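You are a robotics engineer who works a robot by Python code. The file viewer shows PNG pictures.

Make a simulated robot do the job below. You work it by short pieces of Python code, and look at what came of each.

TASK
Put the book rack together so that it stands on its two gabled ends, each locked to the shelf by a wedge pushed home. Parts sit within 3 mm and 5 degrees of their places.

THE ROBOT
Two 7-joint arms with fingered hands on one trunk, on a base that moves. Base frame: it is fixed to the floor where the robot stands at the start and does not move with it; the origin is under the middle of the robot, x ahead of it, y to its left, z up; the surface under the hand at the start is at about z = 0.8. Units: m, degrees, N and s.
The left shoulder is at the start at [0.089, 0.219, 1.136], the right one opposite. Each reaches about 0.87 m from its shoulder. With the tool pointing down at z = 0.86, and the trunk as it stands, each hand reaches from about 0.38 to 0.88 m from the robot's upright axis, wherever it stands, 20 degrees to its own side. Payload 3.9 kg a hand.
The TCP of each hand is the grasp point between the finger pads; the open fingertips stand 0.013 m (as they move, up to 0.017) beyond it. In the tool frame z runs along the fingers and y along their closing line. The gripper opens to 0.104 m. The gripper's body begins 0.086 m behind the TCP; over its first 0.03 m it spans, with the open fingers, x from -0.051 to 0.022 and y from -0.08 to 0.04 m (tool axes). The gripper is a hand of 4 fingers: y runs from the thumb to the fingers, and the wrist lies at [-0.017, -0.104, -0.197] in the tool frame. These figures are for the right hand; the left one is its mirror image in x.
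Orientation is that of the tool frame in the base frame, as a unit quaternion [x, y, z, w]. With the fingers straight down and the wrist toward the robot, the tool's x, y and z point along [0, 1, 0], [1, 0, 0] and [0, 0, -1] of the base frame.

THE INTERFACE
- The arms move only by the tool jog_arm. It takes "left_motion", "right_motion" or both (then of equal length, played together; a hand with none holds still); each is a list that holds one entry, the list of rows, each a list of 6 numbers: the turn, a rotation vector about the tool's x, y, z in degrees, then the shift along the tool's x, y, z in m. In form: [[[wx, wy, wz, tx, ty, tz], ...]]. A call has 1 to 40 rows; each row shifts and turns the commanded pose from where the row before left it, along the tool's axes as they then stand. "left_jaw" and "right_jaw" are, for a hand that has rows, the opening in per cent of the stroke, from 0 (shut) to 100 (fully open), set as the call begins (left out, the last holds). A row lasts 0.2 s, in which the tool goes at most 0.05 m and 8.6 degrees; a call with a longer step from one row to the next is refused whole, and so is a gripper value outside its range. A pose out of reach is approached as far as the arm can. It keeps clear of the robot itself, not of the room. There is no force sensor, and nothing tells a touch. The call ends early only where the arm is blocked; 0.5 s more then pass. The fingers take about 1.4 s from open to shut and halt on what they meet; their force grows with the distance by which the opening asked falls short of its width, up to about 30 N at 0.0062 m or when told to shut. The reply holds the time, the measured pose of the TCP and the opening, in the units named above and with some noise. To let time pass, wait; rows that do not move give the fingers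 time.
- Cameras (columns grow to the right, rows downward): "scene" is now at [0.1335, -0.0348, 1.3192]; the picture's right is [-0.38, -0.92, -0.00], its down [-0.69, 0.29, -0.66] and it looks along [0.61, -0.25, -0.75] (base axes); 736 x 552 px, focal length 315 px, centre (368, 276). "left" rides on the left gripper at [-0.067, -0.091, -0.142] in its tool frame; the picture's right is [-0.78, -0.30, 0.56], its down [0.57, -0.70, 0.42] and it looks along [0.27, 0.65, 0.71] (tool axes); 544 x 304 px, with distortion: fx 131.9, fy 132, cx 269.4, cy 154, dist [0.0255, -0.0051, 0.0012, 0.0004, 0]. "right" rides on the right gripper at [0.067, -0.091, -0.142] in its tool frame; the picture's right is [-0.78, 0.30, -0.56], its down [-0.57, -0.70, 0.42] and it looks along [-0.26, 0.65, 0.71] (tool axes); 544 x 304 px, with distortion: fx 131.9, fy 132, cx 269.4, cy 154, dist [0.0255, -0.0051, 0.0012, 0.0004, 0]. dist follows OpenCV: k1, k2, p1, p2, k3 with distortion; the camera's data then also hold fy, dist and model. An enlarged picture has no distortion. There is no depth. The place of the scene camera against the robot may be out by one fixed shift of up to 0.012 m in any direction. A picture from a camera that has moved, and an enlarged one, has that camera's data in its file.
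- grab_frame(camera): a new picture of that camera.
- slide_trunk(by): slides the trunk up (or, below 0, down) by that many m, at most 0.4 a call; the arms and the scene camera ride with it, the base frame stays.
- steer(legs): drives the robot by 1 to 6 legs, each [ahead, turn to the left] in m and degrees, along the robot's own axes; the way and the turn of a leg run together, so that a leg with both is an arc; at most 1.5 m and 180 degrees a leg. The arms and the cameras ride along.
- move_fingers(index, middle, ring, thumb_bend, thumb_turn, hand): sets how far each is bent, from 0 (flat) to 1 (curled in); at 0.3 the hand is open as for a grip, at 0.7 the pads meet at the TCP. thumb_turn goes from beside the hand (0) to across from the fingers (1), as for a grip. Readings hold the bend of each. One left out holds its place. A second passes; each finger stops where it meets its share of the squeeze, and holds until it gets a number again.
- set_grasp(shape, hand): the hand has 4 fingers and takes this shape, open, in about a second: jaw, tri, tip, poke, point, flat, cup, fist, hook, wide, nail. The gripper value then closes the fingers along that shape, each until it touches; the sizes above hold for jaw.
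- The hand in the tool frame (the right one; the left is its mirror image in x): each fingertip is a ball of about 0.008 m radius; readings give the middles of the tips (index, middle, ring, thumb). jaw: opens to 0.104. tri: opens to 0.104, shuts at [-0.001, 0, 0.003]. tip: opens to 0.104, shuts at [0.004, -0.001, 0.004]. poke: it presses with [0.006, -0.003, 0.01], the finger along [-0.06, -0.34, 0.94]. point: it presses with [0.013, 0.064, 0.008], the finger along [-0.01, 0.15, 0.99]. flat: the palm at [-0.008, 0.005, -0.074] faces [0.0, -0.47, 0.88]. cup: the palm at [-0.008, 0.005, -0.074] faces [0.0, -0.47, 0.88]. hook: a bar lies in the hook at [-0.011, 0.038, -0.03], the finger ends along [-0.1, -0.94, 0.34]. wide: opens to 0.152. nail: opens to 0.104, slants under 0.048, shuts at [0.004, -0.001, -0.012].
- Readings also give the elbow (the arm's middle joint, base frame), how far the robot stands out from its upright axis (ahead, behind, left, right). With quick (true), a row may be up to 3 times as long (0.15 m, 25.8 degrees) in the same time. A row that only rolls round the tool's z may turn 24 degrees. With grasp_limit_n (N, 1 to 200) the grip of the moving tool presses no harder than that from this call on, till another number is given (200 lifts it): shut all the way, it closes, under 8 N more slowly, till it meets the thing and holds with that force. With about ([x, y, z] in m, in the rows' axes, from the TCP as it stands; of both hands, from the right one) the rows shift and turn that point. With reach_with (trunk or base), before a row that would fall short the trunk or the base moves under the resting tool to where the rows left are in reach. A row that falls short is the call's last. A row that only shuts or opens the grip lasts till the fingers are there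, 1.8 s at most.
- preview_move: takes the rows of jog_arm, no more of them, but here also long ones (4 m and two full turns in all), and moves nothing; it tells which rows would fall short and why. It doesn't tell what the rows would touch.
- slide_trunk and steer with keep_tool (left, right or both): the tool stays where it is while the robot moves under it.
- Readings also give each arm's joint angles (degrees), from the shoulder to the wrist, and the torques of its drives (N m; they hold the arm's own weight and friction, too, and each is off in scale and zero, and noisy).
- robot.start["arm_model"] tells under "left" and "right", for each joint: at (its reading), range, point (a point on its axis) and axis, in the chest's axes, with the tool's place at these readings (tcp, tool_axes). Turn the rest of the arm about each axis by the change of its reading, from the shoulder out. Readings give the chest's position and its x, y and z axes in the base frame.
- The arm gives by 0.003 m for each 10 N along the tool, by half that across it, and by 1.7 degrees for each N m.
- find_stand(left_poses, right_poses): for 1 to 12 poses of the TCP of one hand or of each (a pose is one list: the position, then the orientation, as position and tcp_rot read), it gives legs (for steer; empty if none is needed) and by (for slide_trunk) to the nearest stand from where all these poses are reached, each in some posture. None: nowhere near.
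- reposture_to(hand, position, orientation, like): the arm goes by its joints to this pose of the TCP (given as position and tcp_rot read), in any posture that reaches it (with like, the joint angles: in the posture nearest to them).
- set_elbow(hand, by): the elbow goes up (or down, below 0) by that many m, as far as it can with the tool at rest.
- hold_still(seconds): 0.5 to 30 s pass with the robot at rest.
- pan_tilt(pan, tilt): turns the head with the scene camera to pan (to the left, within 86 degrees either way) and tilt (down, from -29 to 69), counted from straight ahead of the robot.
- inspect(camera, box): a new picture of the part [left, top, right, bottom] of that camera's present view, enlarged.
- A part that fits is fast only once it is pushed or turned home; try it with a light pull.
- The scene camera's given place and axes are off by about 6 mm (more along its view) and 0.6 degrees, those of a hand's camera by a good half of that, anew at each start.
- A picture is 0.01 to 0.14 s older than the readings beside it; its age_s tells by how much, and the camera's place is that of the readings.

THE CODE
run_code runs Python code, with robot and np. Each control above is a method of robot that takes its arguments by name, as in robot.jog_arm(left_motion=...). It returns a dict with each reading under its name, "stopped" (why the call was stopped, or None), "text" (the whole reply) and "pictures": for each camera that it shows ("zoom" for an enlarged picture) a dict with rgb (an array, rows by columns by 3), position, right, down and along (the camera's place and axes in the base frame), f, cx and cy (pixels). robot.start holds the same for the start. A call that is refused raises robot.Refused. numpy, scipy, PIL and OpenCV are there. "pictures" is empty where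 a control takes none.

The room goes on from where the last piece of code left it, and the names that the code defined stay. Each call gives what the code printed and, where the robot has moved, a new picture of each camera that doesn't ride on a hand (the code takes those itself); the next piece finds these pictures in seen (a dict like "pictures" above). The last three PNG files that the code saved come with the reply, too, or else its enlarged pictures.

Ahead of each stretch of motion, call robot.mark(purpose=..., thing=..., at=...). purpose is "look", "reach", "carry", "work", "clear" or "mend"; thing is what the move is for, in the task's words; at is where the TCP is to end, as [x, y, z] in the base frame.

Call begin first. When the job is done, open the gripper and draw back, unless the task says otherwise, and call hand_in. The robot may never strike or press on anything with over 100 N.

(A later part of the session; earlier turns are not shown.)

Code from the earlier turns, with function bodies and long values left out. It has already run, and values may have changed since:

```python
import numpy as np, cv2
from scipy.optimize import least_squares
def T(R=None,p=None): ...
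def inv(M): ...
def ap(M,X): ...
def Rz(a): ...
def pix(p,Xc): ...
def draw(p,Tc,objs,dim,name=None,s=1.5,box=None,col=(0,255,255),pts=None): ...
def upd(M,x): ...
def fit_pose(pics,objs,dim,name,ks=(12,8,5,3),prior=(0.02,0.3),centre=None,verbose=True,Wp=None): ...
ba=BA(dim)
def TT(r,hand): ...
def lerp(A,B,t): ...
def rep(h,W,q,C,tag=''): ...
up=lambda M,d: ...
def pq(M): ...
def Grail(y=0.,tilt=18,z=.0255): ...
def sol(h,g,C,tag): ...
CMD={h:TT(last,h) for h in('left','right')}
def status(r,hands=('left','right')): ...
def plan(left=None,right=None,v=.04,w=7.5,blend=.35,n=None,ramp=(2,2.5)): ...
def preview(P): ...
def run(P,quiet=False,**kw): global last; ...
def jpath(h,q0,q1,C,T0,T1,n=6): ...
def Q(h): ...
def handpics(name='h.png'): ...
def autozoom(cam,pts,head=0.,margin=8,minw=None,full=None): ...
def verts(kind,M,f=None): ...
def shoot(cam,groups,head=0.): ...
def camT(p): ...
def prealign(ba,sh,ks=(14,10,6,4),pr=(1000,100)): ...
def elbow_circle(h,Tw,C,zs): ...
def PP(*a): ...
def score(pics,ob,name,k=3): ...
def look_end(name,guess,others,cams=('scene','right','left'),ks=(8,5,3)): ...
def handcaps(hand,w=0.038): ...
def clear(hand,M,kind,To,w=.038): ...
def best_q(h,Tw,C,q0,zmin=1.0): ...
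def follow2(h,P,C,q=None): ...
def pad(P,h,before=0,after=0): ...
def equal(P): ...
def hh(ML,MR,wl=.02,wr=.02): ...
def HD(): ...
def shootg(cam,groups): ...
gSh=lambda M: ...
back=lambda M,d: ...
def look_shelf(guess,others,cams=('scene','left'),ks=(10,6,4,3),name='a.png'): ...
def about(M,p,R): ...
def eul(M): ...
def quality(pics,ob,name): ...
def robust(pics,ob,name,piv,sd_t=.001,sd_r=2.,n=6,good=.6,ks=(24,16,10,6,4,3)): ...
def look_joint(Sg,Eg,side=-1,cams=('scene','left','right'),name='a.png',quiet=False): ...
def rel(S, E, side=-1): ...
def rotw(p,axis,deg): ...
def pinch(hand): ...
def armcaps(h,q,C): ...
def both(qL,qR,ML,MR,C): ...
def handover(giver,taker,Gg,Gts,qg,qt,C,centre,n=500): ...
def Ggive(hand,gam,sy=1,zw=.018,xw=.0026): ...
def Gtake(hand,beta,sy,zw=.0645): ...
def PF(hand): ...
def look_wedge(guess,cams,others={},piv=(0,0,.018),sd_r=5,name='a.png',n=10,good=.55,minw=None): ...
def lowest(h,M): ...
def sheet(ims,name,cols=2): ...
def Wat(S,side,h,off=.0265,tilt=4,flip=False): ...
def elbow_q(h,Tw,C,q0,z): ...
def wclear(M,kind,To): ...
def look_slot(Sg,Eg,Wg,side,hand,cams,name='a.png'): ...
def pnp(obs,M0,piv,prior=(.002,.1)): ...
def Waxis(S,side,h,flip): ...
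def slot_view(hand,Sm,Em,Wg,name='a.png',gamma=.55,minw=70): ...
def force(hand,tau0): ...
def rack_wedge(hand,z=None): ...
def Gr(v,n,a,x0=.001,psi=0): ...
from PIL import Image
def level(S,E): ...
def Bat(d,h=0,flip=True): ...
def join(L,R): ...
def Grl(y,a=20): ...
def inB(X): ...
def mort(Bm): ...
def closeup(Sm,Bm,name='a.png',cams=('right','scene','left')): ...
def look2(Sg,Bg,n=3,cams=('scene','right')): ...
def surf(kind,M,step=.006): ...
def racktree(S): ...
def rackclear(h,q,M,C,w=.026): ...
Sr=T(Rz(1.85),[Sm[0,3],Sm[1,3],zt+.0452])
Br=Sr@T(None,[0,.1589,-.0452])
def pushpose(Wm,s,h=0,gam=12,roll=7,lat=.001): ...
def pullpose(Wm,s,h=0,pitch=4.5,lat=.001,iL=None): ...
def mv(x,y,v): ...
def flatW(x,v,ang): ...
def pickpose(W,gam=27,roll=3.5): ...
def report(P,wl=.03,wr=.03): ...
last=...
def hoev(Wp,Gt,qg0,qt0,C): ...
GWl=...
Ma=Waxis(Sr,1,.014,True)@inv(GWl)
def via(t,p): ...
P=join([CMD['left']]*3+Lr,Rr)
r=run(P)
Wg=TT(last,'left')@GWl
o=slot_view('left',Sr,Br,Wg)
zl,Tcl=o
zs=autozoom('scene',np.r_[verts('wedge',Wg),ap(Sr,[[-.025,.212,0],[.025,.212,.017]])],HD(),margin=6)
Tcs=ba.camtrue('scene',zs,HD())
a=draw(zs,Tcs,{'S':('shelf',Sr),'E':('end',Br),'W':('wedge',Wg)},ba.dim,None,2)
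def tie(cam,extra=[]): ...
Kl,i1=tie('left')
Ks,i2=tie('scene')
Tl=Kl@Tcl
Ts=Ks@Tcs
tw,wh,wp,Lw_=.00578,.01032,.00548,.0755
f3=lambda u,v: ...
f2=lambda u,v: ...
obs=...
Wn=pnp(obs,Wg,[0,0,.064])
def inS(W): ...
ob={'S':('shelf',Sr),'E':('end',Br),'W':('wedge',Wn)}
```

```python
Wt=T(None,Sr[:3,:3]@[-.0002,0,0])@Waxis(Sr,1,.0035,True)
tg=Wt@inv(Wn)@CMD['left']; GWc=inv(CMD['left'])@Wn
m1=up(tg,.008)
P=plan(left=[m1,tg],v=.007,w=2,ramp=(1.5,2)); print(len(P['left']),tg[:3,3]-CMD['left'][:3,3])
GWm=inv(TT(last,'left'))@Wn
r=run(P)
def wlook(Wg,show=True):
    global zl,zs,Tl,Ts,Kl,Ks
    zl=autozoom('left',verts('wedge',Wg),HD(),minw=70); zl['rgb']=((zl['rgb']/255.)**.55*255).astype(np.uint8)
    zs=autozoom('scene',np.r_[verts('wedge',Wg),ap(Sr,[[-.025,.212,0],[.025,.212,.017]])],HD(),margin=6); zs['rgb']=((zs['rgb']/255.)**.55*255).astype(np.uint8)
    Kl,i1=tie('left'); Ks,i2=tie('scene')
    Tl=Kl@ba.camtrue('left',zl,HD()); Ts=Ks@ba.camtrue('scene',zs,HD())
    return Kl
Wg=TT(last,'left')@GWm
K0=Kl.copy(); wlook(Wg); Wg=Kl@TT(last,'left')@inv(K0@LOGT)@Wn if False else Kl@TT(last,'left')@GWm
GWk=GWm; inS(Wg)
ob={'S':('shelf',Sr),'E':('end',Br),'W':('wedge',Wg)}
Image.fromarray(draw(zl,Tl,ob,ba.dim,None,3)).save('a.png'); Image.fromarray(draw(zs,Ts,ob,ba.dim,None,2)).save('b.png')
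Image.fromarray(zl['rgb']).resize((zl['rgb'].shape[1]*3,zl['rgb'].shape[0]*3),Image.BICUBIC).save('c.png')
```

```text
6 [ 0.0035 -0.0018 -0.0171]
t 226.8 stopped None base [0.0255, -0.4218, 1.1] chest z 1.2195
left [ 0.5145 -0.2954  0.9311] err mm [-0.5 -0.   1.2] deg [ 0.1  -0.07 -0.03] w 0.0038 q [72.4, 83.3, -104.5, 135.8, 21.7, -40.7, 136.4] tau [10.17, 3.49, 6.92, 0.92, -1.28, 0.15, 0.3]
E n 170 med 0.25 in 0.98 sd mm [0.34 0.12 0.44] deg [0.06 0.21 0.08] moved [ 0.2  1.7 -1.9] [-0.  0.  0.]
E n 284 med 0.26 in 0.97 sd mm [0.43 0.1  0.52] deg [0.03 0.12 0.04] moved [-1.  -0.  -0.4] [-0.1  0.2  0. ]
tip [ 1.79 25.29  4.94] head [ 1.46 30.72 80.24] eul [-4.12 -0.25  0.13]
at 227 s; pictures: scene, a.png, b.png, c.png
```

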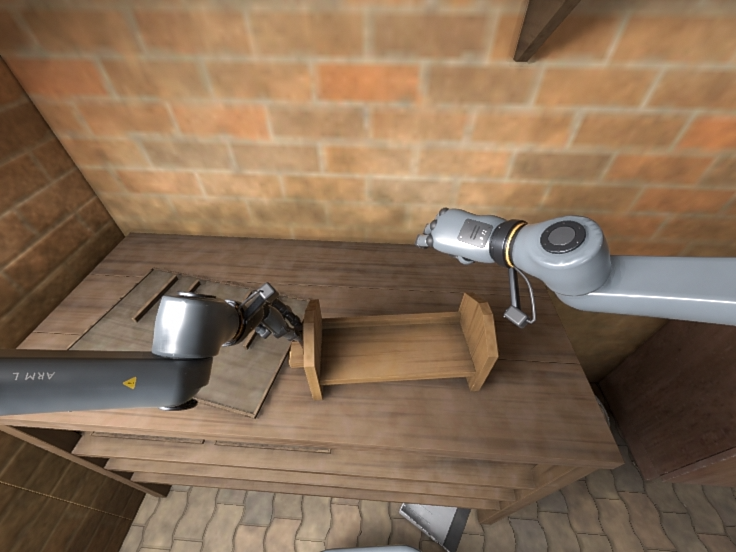

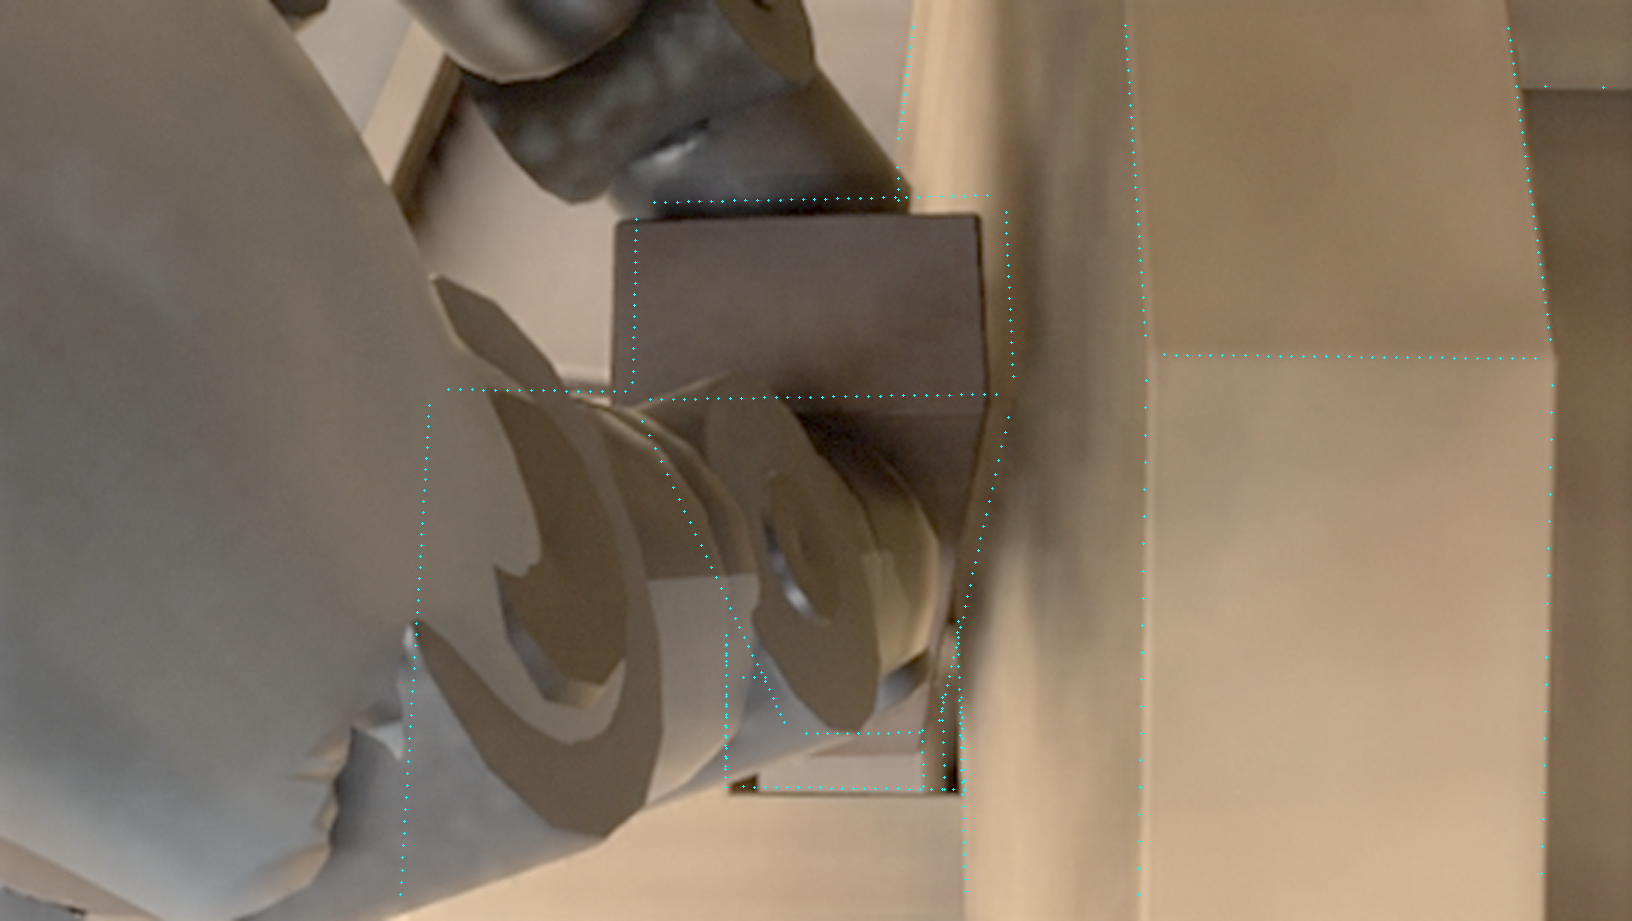

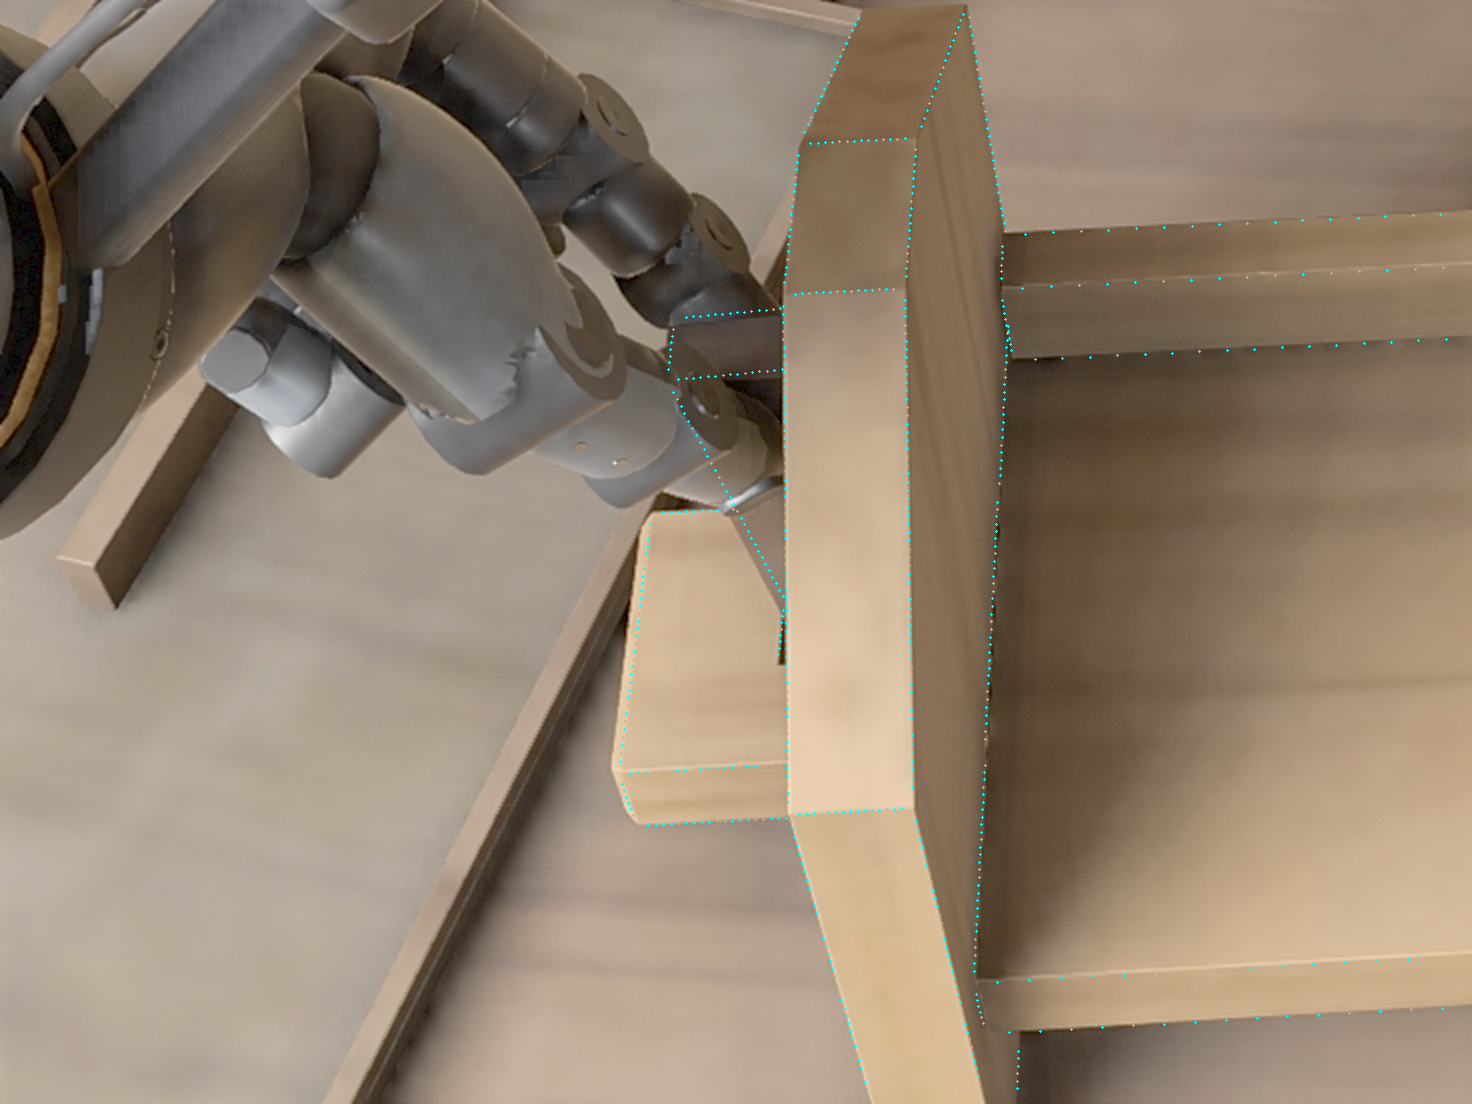

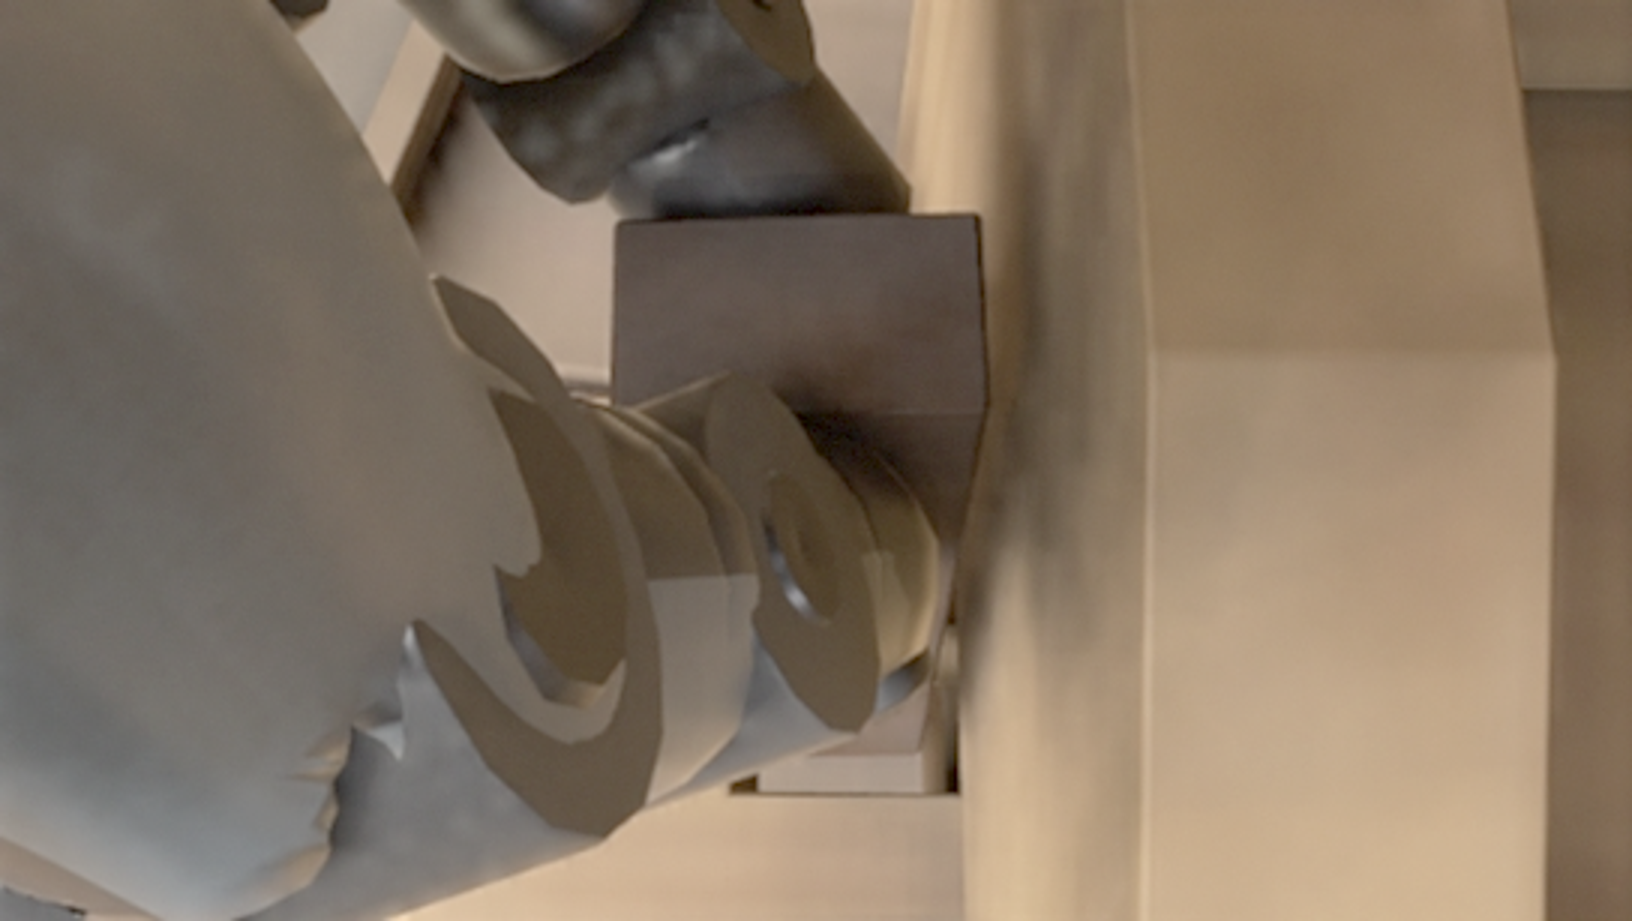

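```python
Wg=Kl@TT(last,'left')@inv(K0)@GWm if False else Kl@inv(K0)@TT(last,'left')@GWm; inS(Wg)
obs=[(zl,Tl,[-tw,-wh,Lw_],f3(614,222),.7),(zl,Tl,[-tw,wh,Lw_],f3(980,214),.7),(zl,Tl,[tw,wh,Lw_],f3(989,411),.8),(zl,Tl,[tw,wp+.0001,.002],f3(921,752),1.2)]
Wn=pnp(obs,Wg,[0,0,.064],prior=(.0006,.02)); inS(Wn)
GWc=inv(CMD['left'])@Wn
def wt(h): return T(None,Sr[:3,:3]@[-.0003,0,0])@Waxis(Sr,1,h,True)@inv(GWc)
tauL=np.array(last['left_joint torques'])
seq=[wt(h) for h in(.003,.0005,-.003,-.008,-.014,-.021,-.028,-.033,-.036)]
print(seq[0][:3,3]-CMD['left'][:3,3])
if np.linalg.norm(seq[0][:3,3]-CMD['left'][:3,3])<.004:
    robot.mark(purpose='work',thing='second wedge',at=[float(x) for x in wt(-.051)[:3,3]])
    GWm2=inv(TT(last,'left'))@Wn
    r=run({'left':seq}); print(force('left',tauL),r['left_fingertips'])
    Wg=TT(last,'left')@GWm2; K1=Kl.copy(); wlook(Wg); Wg=Kl@inv(K1)@Wg; inS(Wg)
    ob={'S':('shelf',Sr),'E':('end',Br),'W':('wedge',Wg)}
    Image.fromarray(draw(zl,Tl,ob,ba.dim,None,3)).save('a.png'); Image.fromarray(draw(zs,Ts,ob,ba.dim,None,2)).save('b.png')
```

```text
tip [ 1.56 26.34  4.07] head [ 1.24 31.75 79.37] eul [-4.1  -0.24  0.12]
res [-0.1 -0.   0.3 -0.2 -0.1  0.1  0.  -0.1] x [ 0.44 -0.33 -0.22] [ 0.05 -0.4   0.16]
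tip [ 0.68 26.61  3.83] head [ 0.89 32.07 79.13] eul [-4.15  0.17  0.26]
[-0.0011  0.0003 -0.0005]
t 229.0 stopped None base [0.0255, -0.4218, 1.1] chest z 1.2194
left [ 0.5126 -0.2977  0.8953] err mm [-1.3  0.1  4.9] deg [-0.25  0.07 -0.36] w 0.0018 q [66.2, 79.3, -103.7, 131.2, 14.5, -39.4, 139.5] tau [8.75, 4.5, 3.72, 1.06, -0.51, -0.11, -0.01]
[-5.2138  3.8838 -0.9735] [[-0.0073, 0.0072, 0.0037], [0.0113, -0.0027, -0.0573], [0.0302, -0.005, -0.0641], [-0.0012, -0.0132, 0.0036]]
E n 170 med 0.21 in 0.98 sd mm [0.26 0.11 0.27] deg [0.06 0.17 0.08] moved [ 0.7 -0.5 -2.2] [-0.1  0.1 -0.1]
E n 285 med 0.24 in 0.99 sd mm [0.43 0.1  0.53] deg [0.03 0.13 0.04] moved [-1.  -0.  -0.2] [-0.1  0.1  0.1]
tip [ -1.9   26.35 -31.55] head [-1.78 31.98 43.74] eul [-4.28  0.09 -0.19]
at 229 s; pictures: scene, a.png, b.png
```

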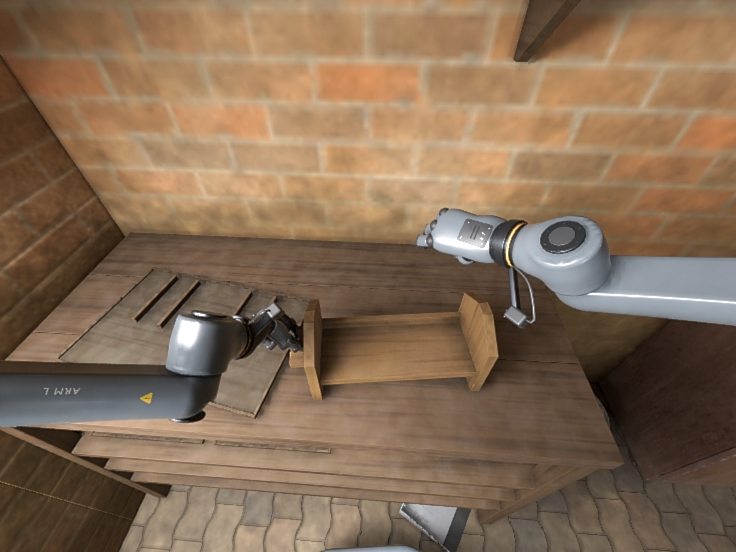

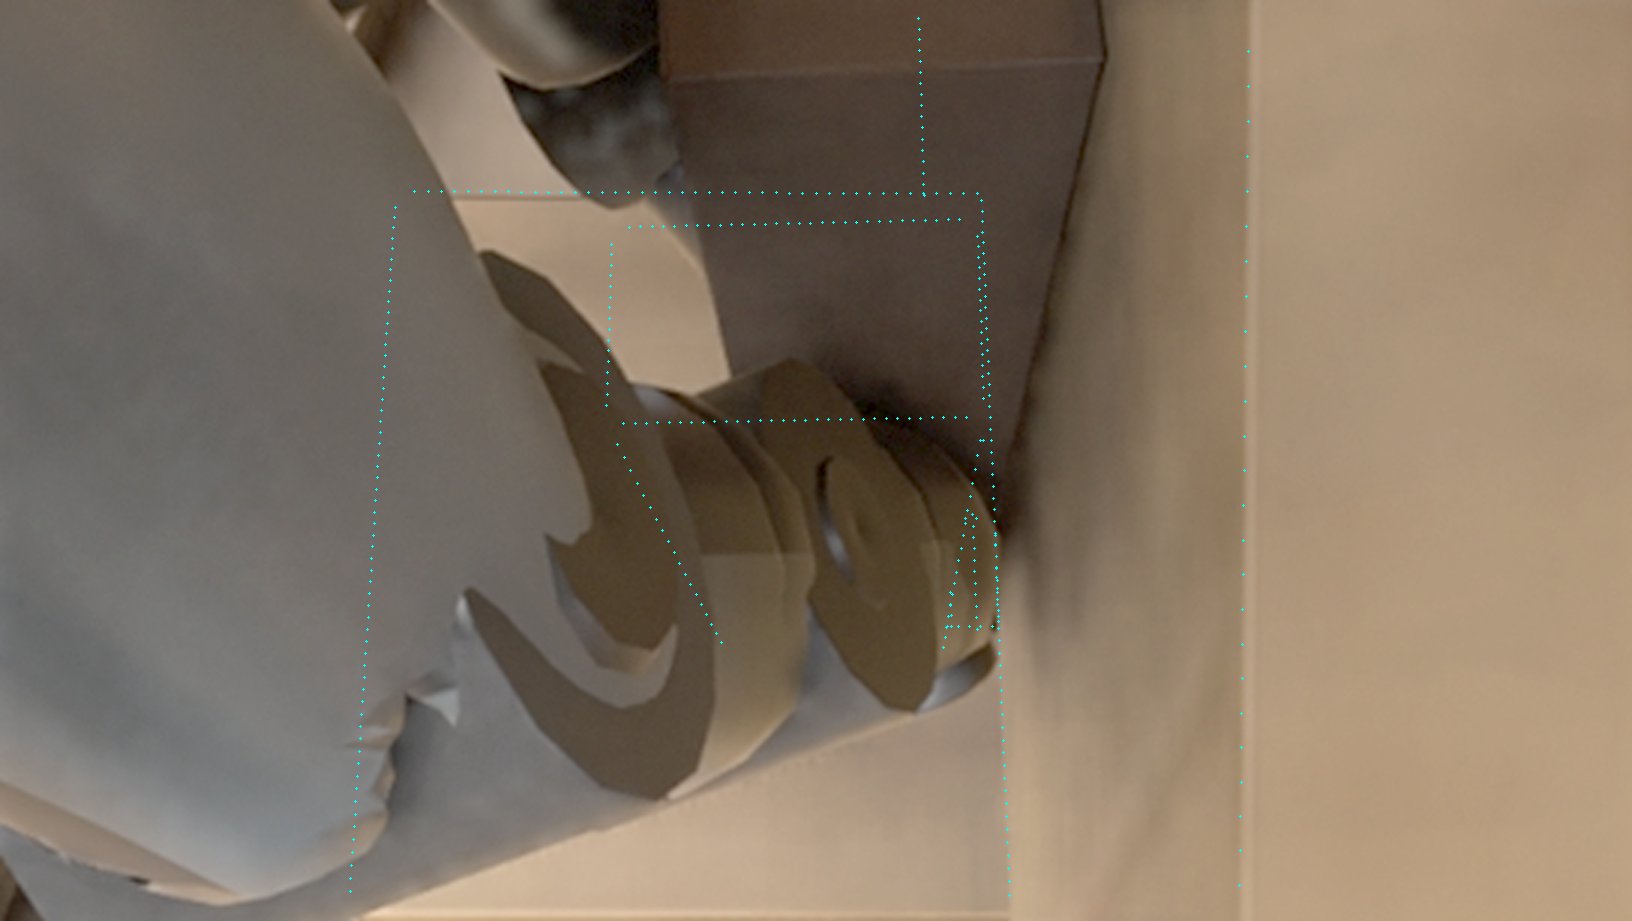

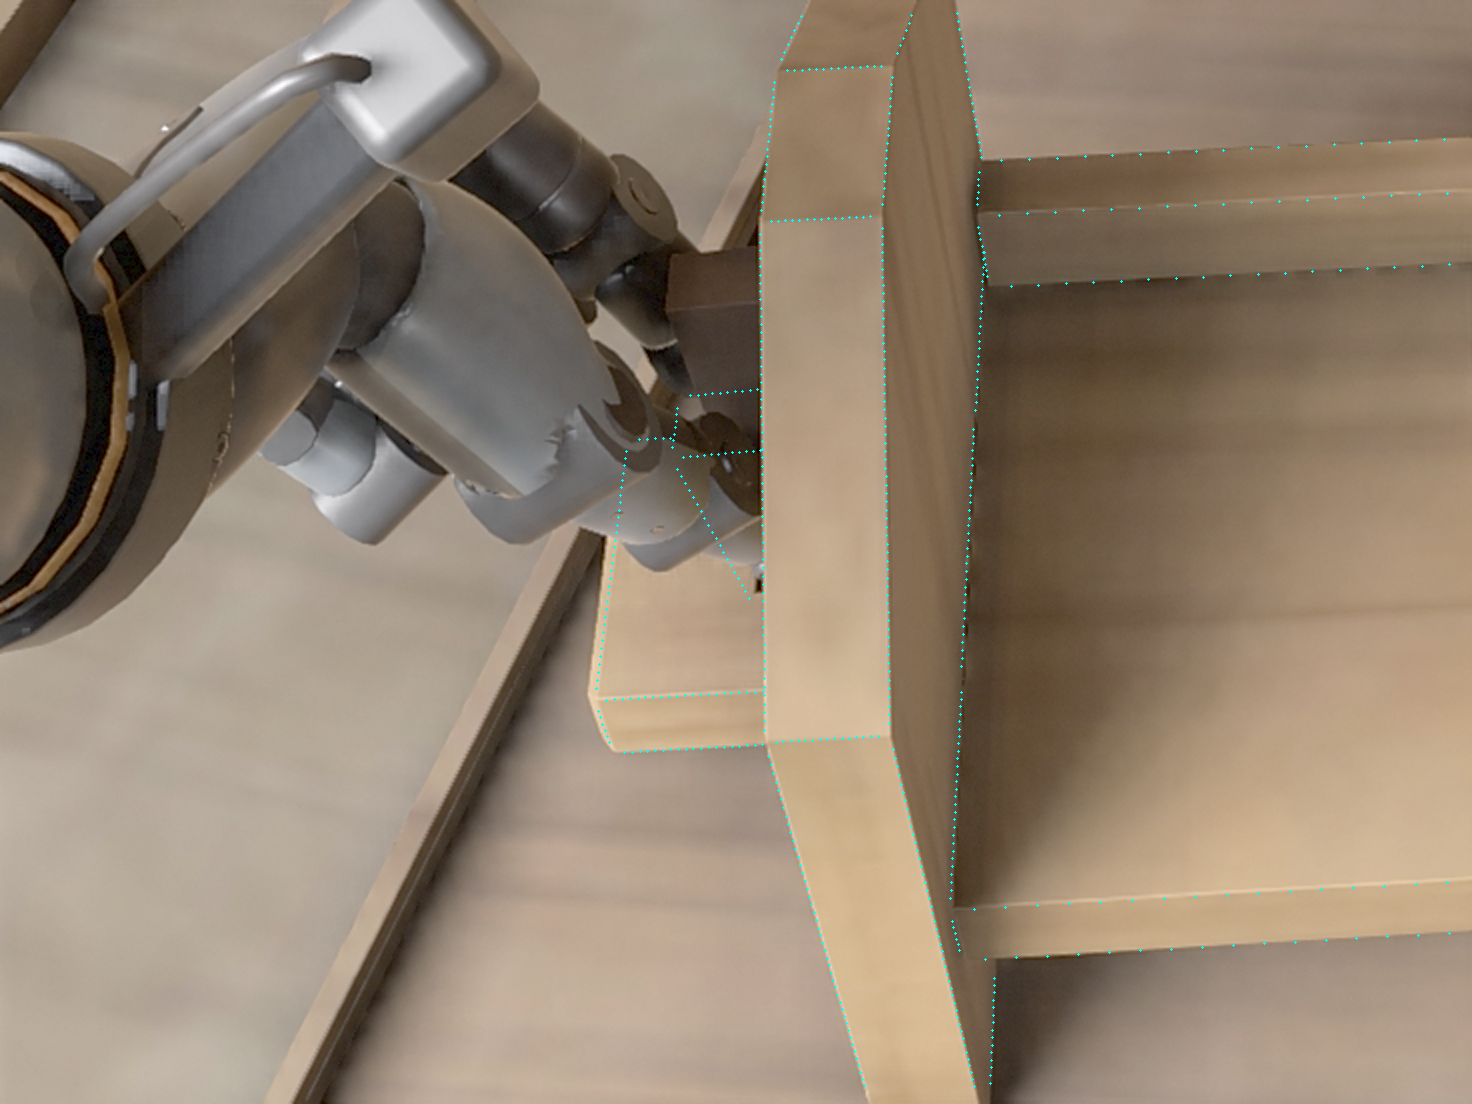

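```python
Wg=up(Waxis(Sr,1,-.002,True),0)
wlook(Wg)
ob={'S':('shelf',Sr),'E':('end',Br),'W':('wedge',Wg)}
Image.fromarray(draw(zl,Tl,ob,ba.dim,None,3)).save('a.png'); Image.fromarray(draw(zs,Ts,ob,ba.dim,None,2)).save('b.png')
handpics(); print(zl['rgb'].shape)
```

```text
E n 176 med 0.23 in 0.97 sd mm [0.26 0.11 0.27] deg [0.06 0.17 0.08] moved [ 0.7 -0.5 -2.2] [-0.1  0.1 -0.1]
E n 285 med 0.22 in 0.99 sd mm [0.43 0.1  0.53] deg [0.03 0.13 0.04] moved [-1.  -0.  -0.1] [-0.1  0.1  0.1]
(307, 544, 3)
at 229 s; pictures: a.png, b.png, h.png
```

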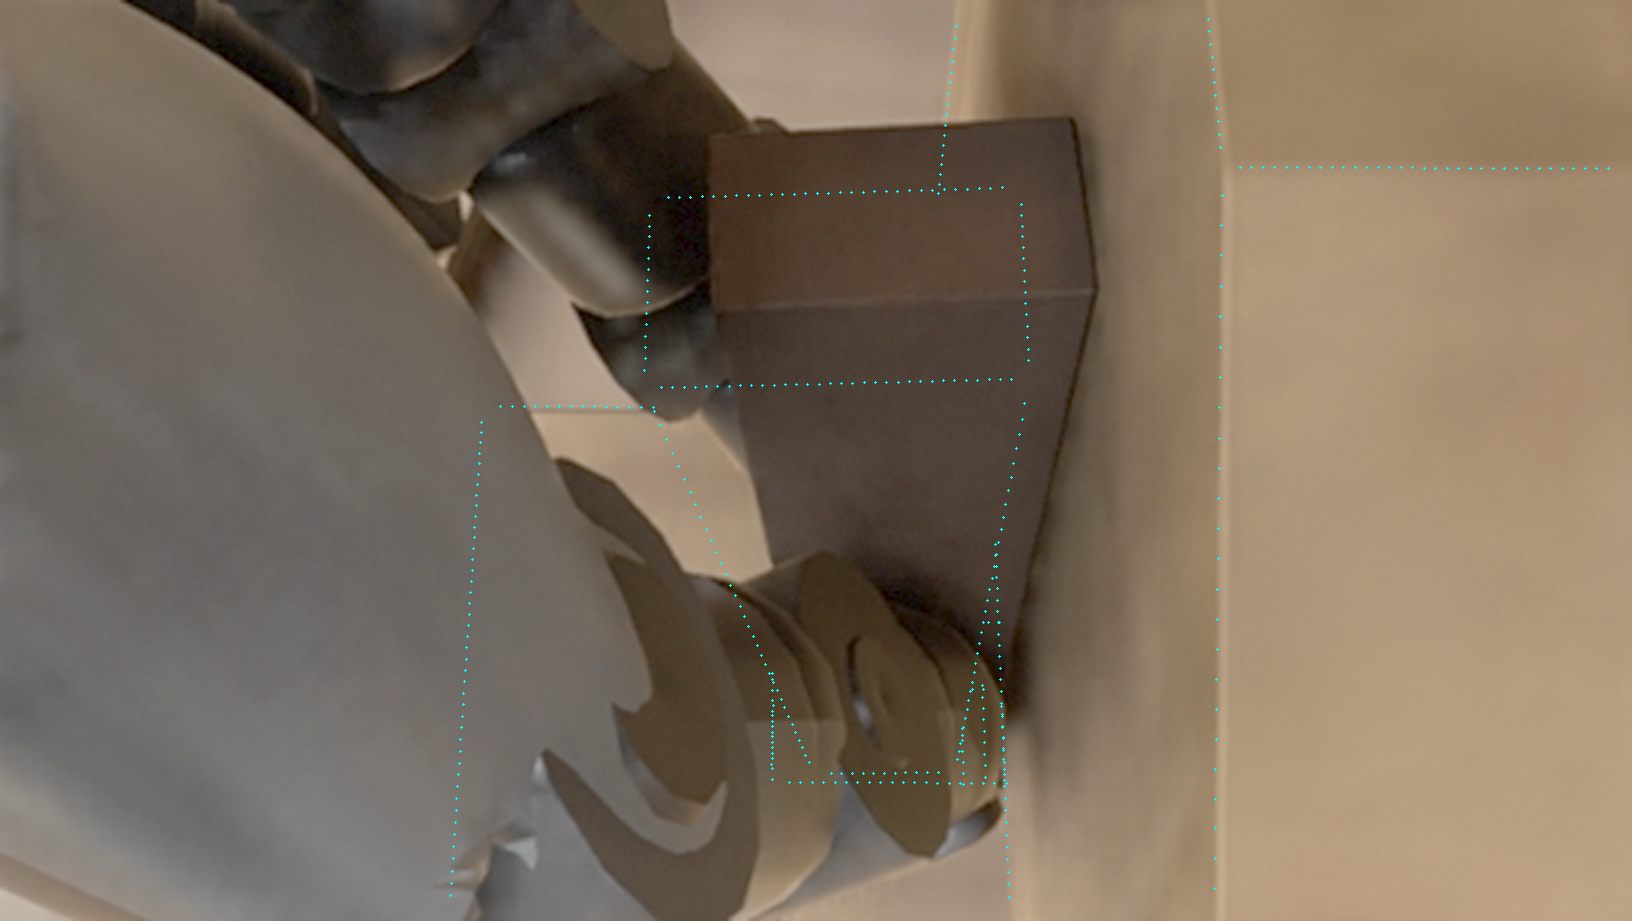

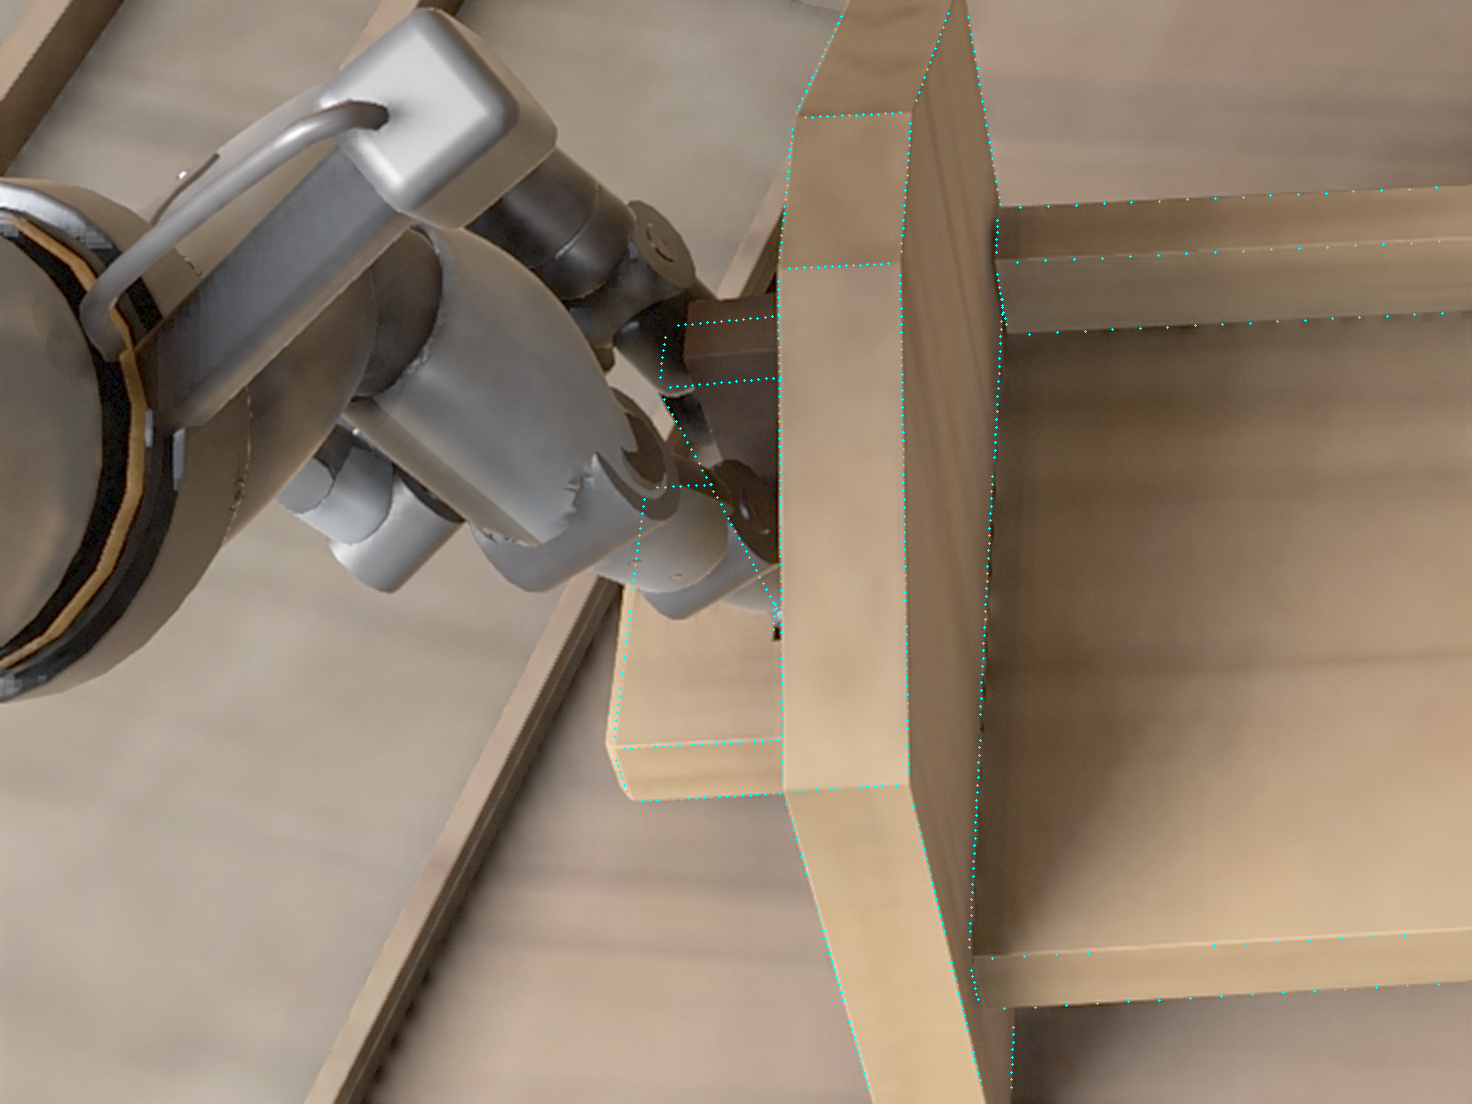

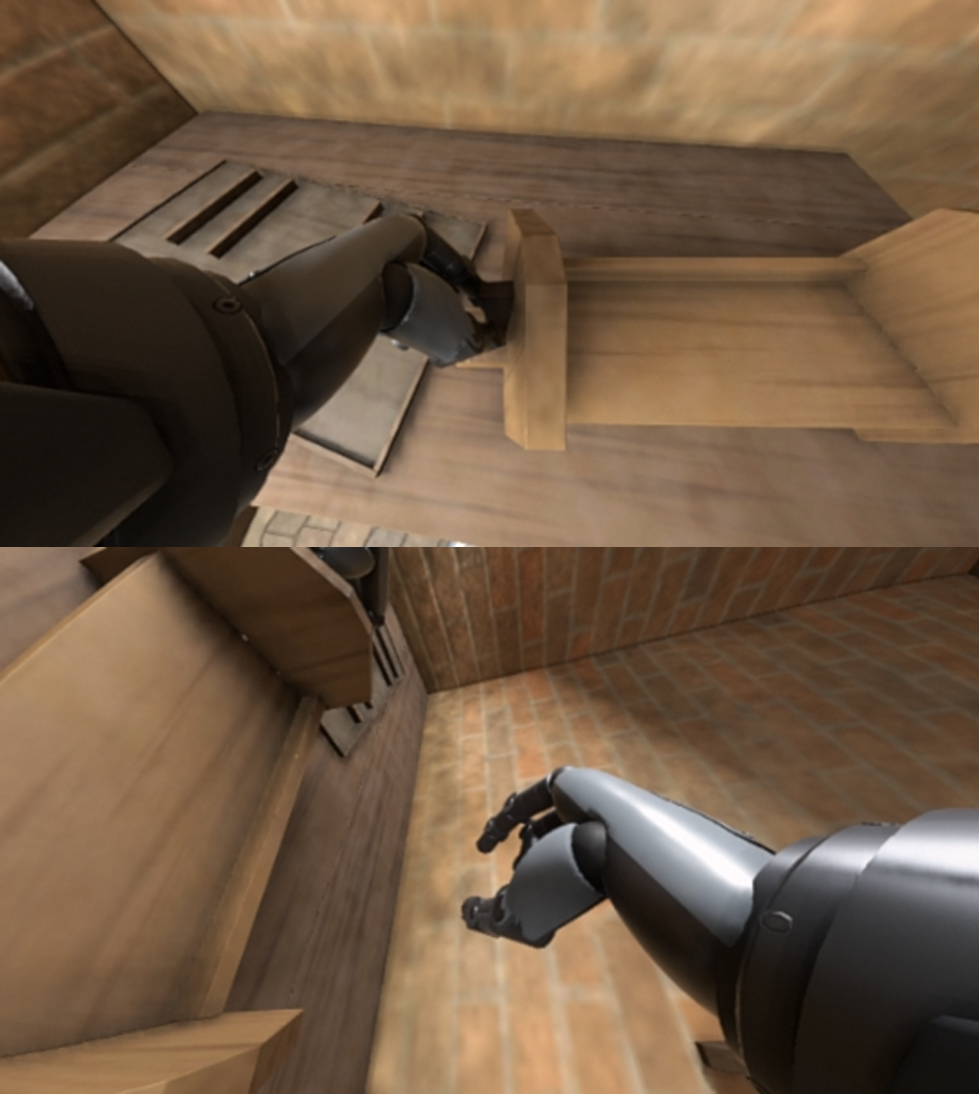

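```python
def pnpl(obs,lines,M0,piv,prior=(.004,.15)):
    C=T(None,piv)
    def f(x):
        M=upd(M0@C,x)@inv(C); r=[]
        for p,Tc,X,uv,sd in obs: r+=list((pix(p,ap(inv(Tc)@M,[X]))[0]-uv)/sd)
        for p,Tc,XX,uv,sd in lines:
            a,b=pix(p,ap(inv(Tc)@M,XX)); d=(b-a)/np.linalg.norm(b-a); r.append((d[0]*(uv-a)[1]-d[1]*(uv-a)[0])/sd)
        return np.r_[r,x[:3]/prior[0],x[3:]/prior[1]]
    o=least_squares(f,np.zeros(6),x_scale=1e-3); cov=np.linalg.inv(o.jac.T@o.jac); sd=np.sqrt(np.diag(cov))
    print('res',np.round(o.fun[:-6],1),'sd',np.round(sd[:3]*1e3,2),np.round(np.degrees(sd[3:]),2)); return upd(M0@C,o.x)@inv(C)
obs=[(zl,Tl,[-tw,-wh,Lw_],f3(708,134),.7),(zl,Tl,[-tw,wh,Lw_],f3(1076,117),.7),(zl,Tl,[tw,wh,Lw_],f3(1099,290),.7),(zl,Tl,[tw,-wh,Lw_],f3(711,313),.7),
     (zs,Ts,[-tw,-wh,Lw_],f2(690,302),1.),(zs,Ts,[tw,-wh,Lw_],f2(685,359),1.)]
lines=[(zl,Tl,[[tw,-wh,Lw_],[tw,-wp,0]],f3(773,565),.7),(zl,Tl,[[tw,wh,Lw_],[tw,wp,0]],f3(1020,640),.8),(zs,Ts,[[tw,-wh,Lw_],[tw,-wp,0]],f2(720,458),1.5)]
Wn=pnpl(obs,lines,Wg,[0,0,.07]); inS(Wn)
fl=np.array(last['left_fingertips']); Mk=Kl@TT(last,'left')
print('tips in wedge',ap(inv(Wn)@Mk,fl[[0,3]])*1e3,'in slot',ap(inv(Sr@T(None,[0,.15,.0172]))@Mk,fl[[0,3]])*1e3)
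ob={'S':('shelf',Sr),'E':('end',Br),'W':('wedge',Wn)}
sheet([draw(zl,Tl,ob,ba.dim,None,1.65),draw(zs,Ts,ob,ba.dim,None,1.22)],'a.png')
zz=autozoom('right',np.r_[verts('wedge',Wn),ap(Sr,[[0,.17,-.04],[.07,.16,-.04],[-.07,.16,0]])],HD(),margin=6); zz['rgb']=((zz['rgb']/255.)**.55*255).astype(np.uint8)
Image.fromarray(draw(zz,ba.camtrue('right',zz,HD()),ob,ba.dim,None,2.5)).save('b.png')
```

```text
res [ 0.2  0.7  0.  -0.4 -0.3  0.6  0.8 -0.9 -0.8  0.5 -1.3  0.2  0.1 -0.1  0.4] sd [0.24 0.05 0.44] [0.22 0.58 0.34]
tip [-4.02 25.55  0.35] head [ 3.79 28.62 75.38] eul [-2.21  5.98  2.37]
tips in wedge [[-9.0501 -4.2563 34.1336]
 [12.1933 -3.7136 32.7917]] in slot [[  8.3207  31.544   33.1655]
 [-12.9041  30.1126  34.0812]]
at 229 s; pictures: a.png, b.png
```

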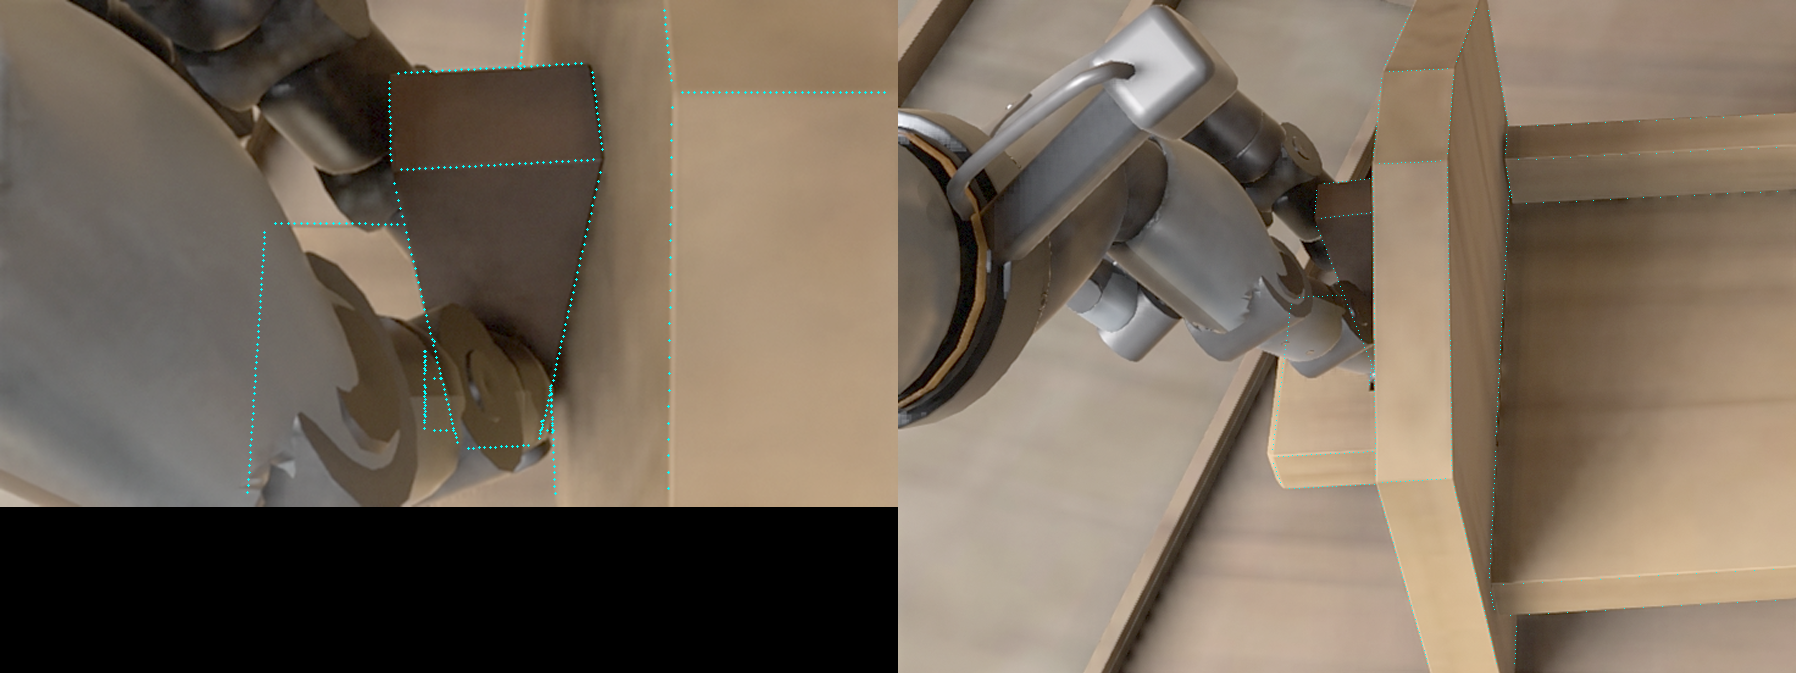

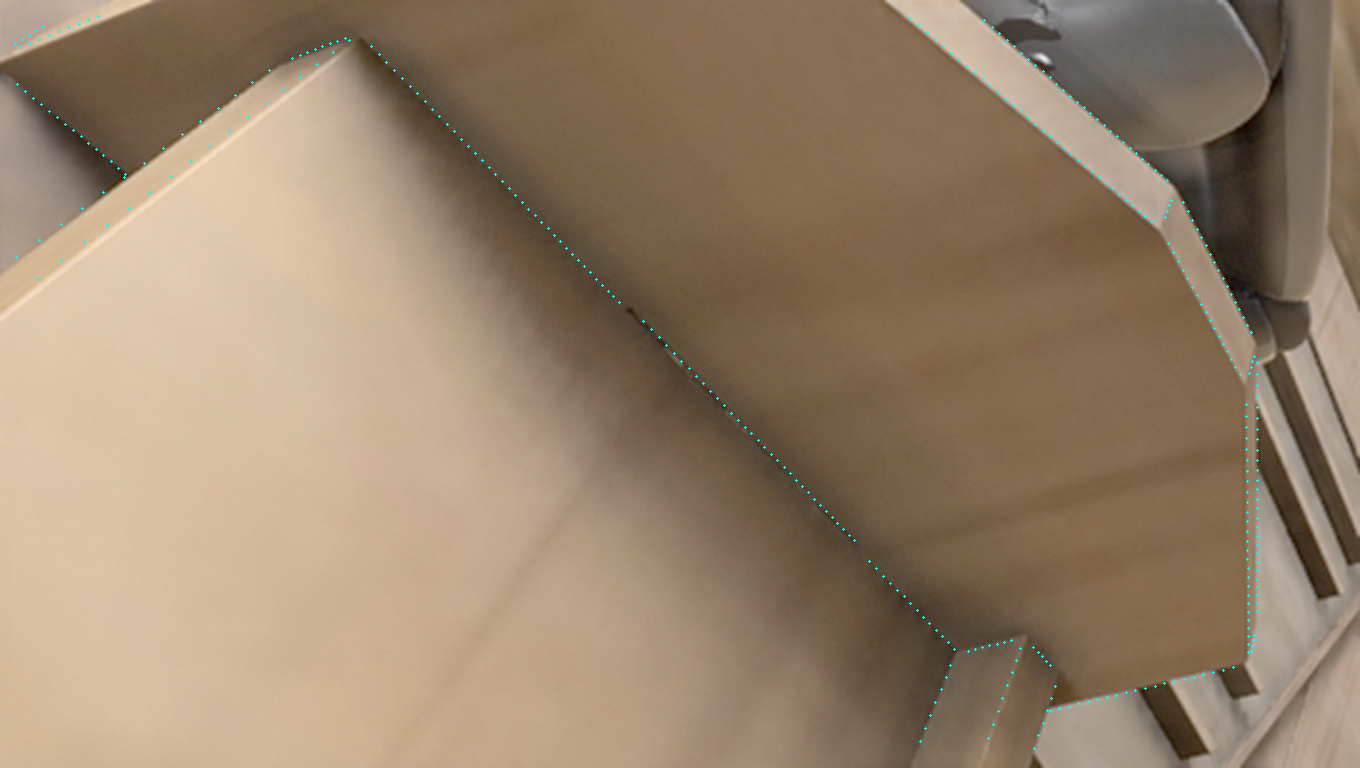

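```python
robot.mark(purpose='mend',thing='second wedge',at=[float(x) for x in CMD['left'][:3,3]+[.002,0,.007]])
GWm3=inv(Kl@TT(last,'left'))@Wn
tg=T(None,Sr[:3,:3]@[.0012,.0003,.0075])@CMD['left']
r=run({'left':[lerp(CMD['left'],tg,t) for t in(.3,.7,1)]}); print(force('left',tauL),r['left_fingertips'],r['left_gripper_width'])
Wg=Kl@TT(last,'left')@GWm3; wlook(Wg); Wg=Kl@TT(last,'left')@GWm3; inS(Wg)
ob={'S':('shelf',Sr),'E':('end',Br),'W':('wedge',Wg)}
Image.fromarray(draw(zl,Tl,ob,ba.dim,None,3)).save('a.png'); Image.fromarray(draw(zs,Ts,ob,ba.dim,None,2)).save('b.png')
```

```text
t 230.0 stopped None base [0.0255, -0.4218, 1.1] chest z 1.2194
left [ 0.5122 -0.2974  0.8999] err mm [-2.9  0.1  2. ] deg [-0.13  0.25 -0.42] w 0.0017 q [66.9, 79.8, -103.6, 131.7, 15.9, -39.7, 138.7] tau [11.36, 5.4, 6.96, 1.5, -1.06, 0.03, 0.14]
[-4.8955  4.5832  5.9905] [[-0.0073, 0.0072, 0.0037], [0.0113, -0.0027, -0.0573], [0.0302, -0.005, -0.0641], [-0.0012, -0.0132, 0.0036]] 0.0017
E n 169 med 0.18 in 0.98 sd mm [0.26 0.1  0.27] deg [0.06 0.16 0.08] moved [ 0.6  0.4 -0. ] [-0.   0.  -0.2]
E n 285 med 0.22 in 0.99 sd mm [0.42 0.1  0.52] deg [0.03 0.12 0.04] moved [-0.9 -0.1 -0.3] [-0.1  0.1  0. ]
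tip [-4.43 25.03  2.69] head [ 3.66 28.03 77.69] eul [-2.16  6.2   2.37]
at 230 s; pictures: scene, a.png, b.png
```

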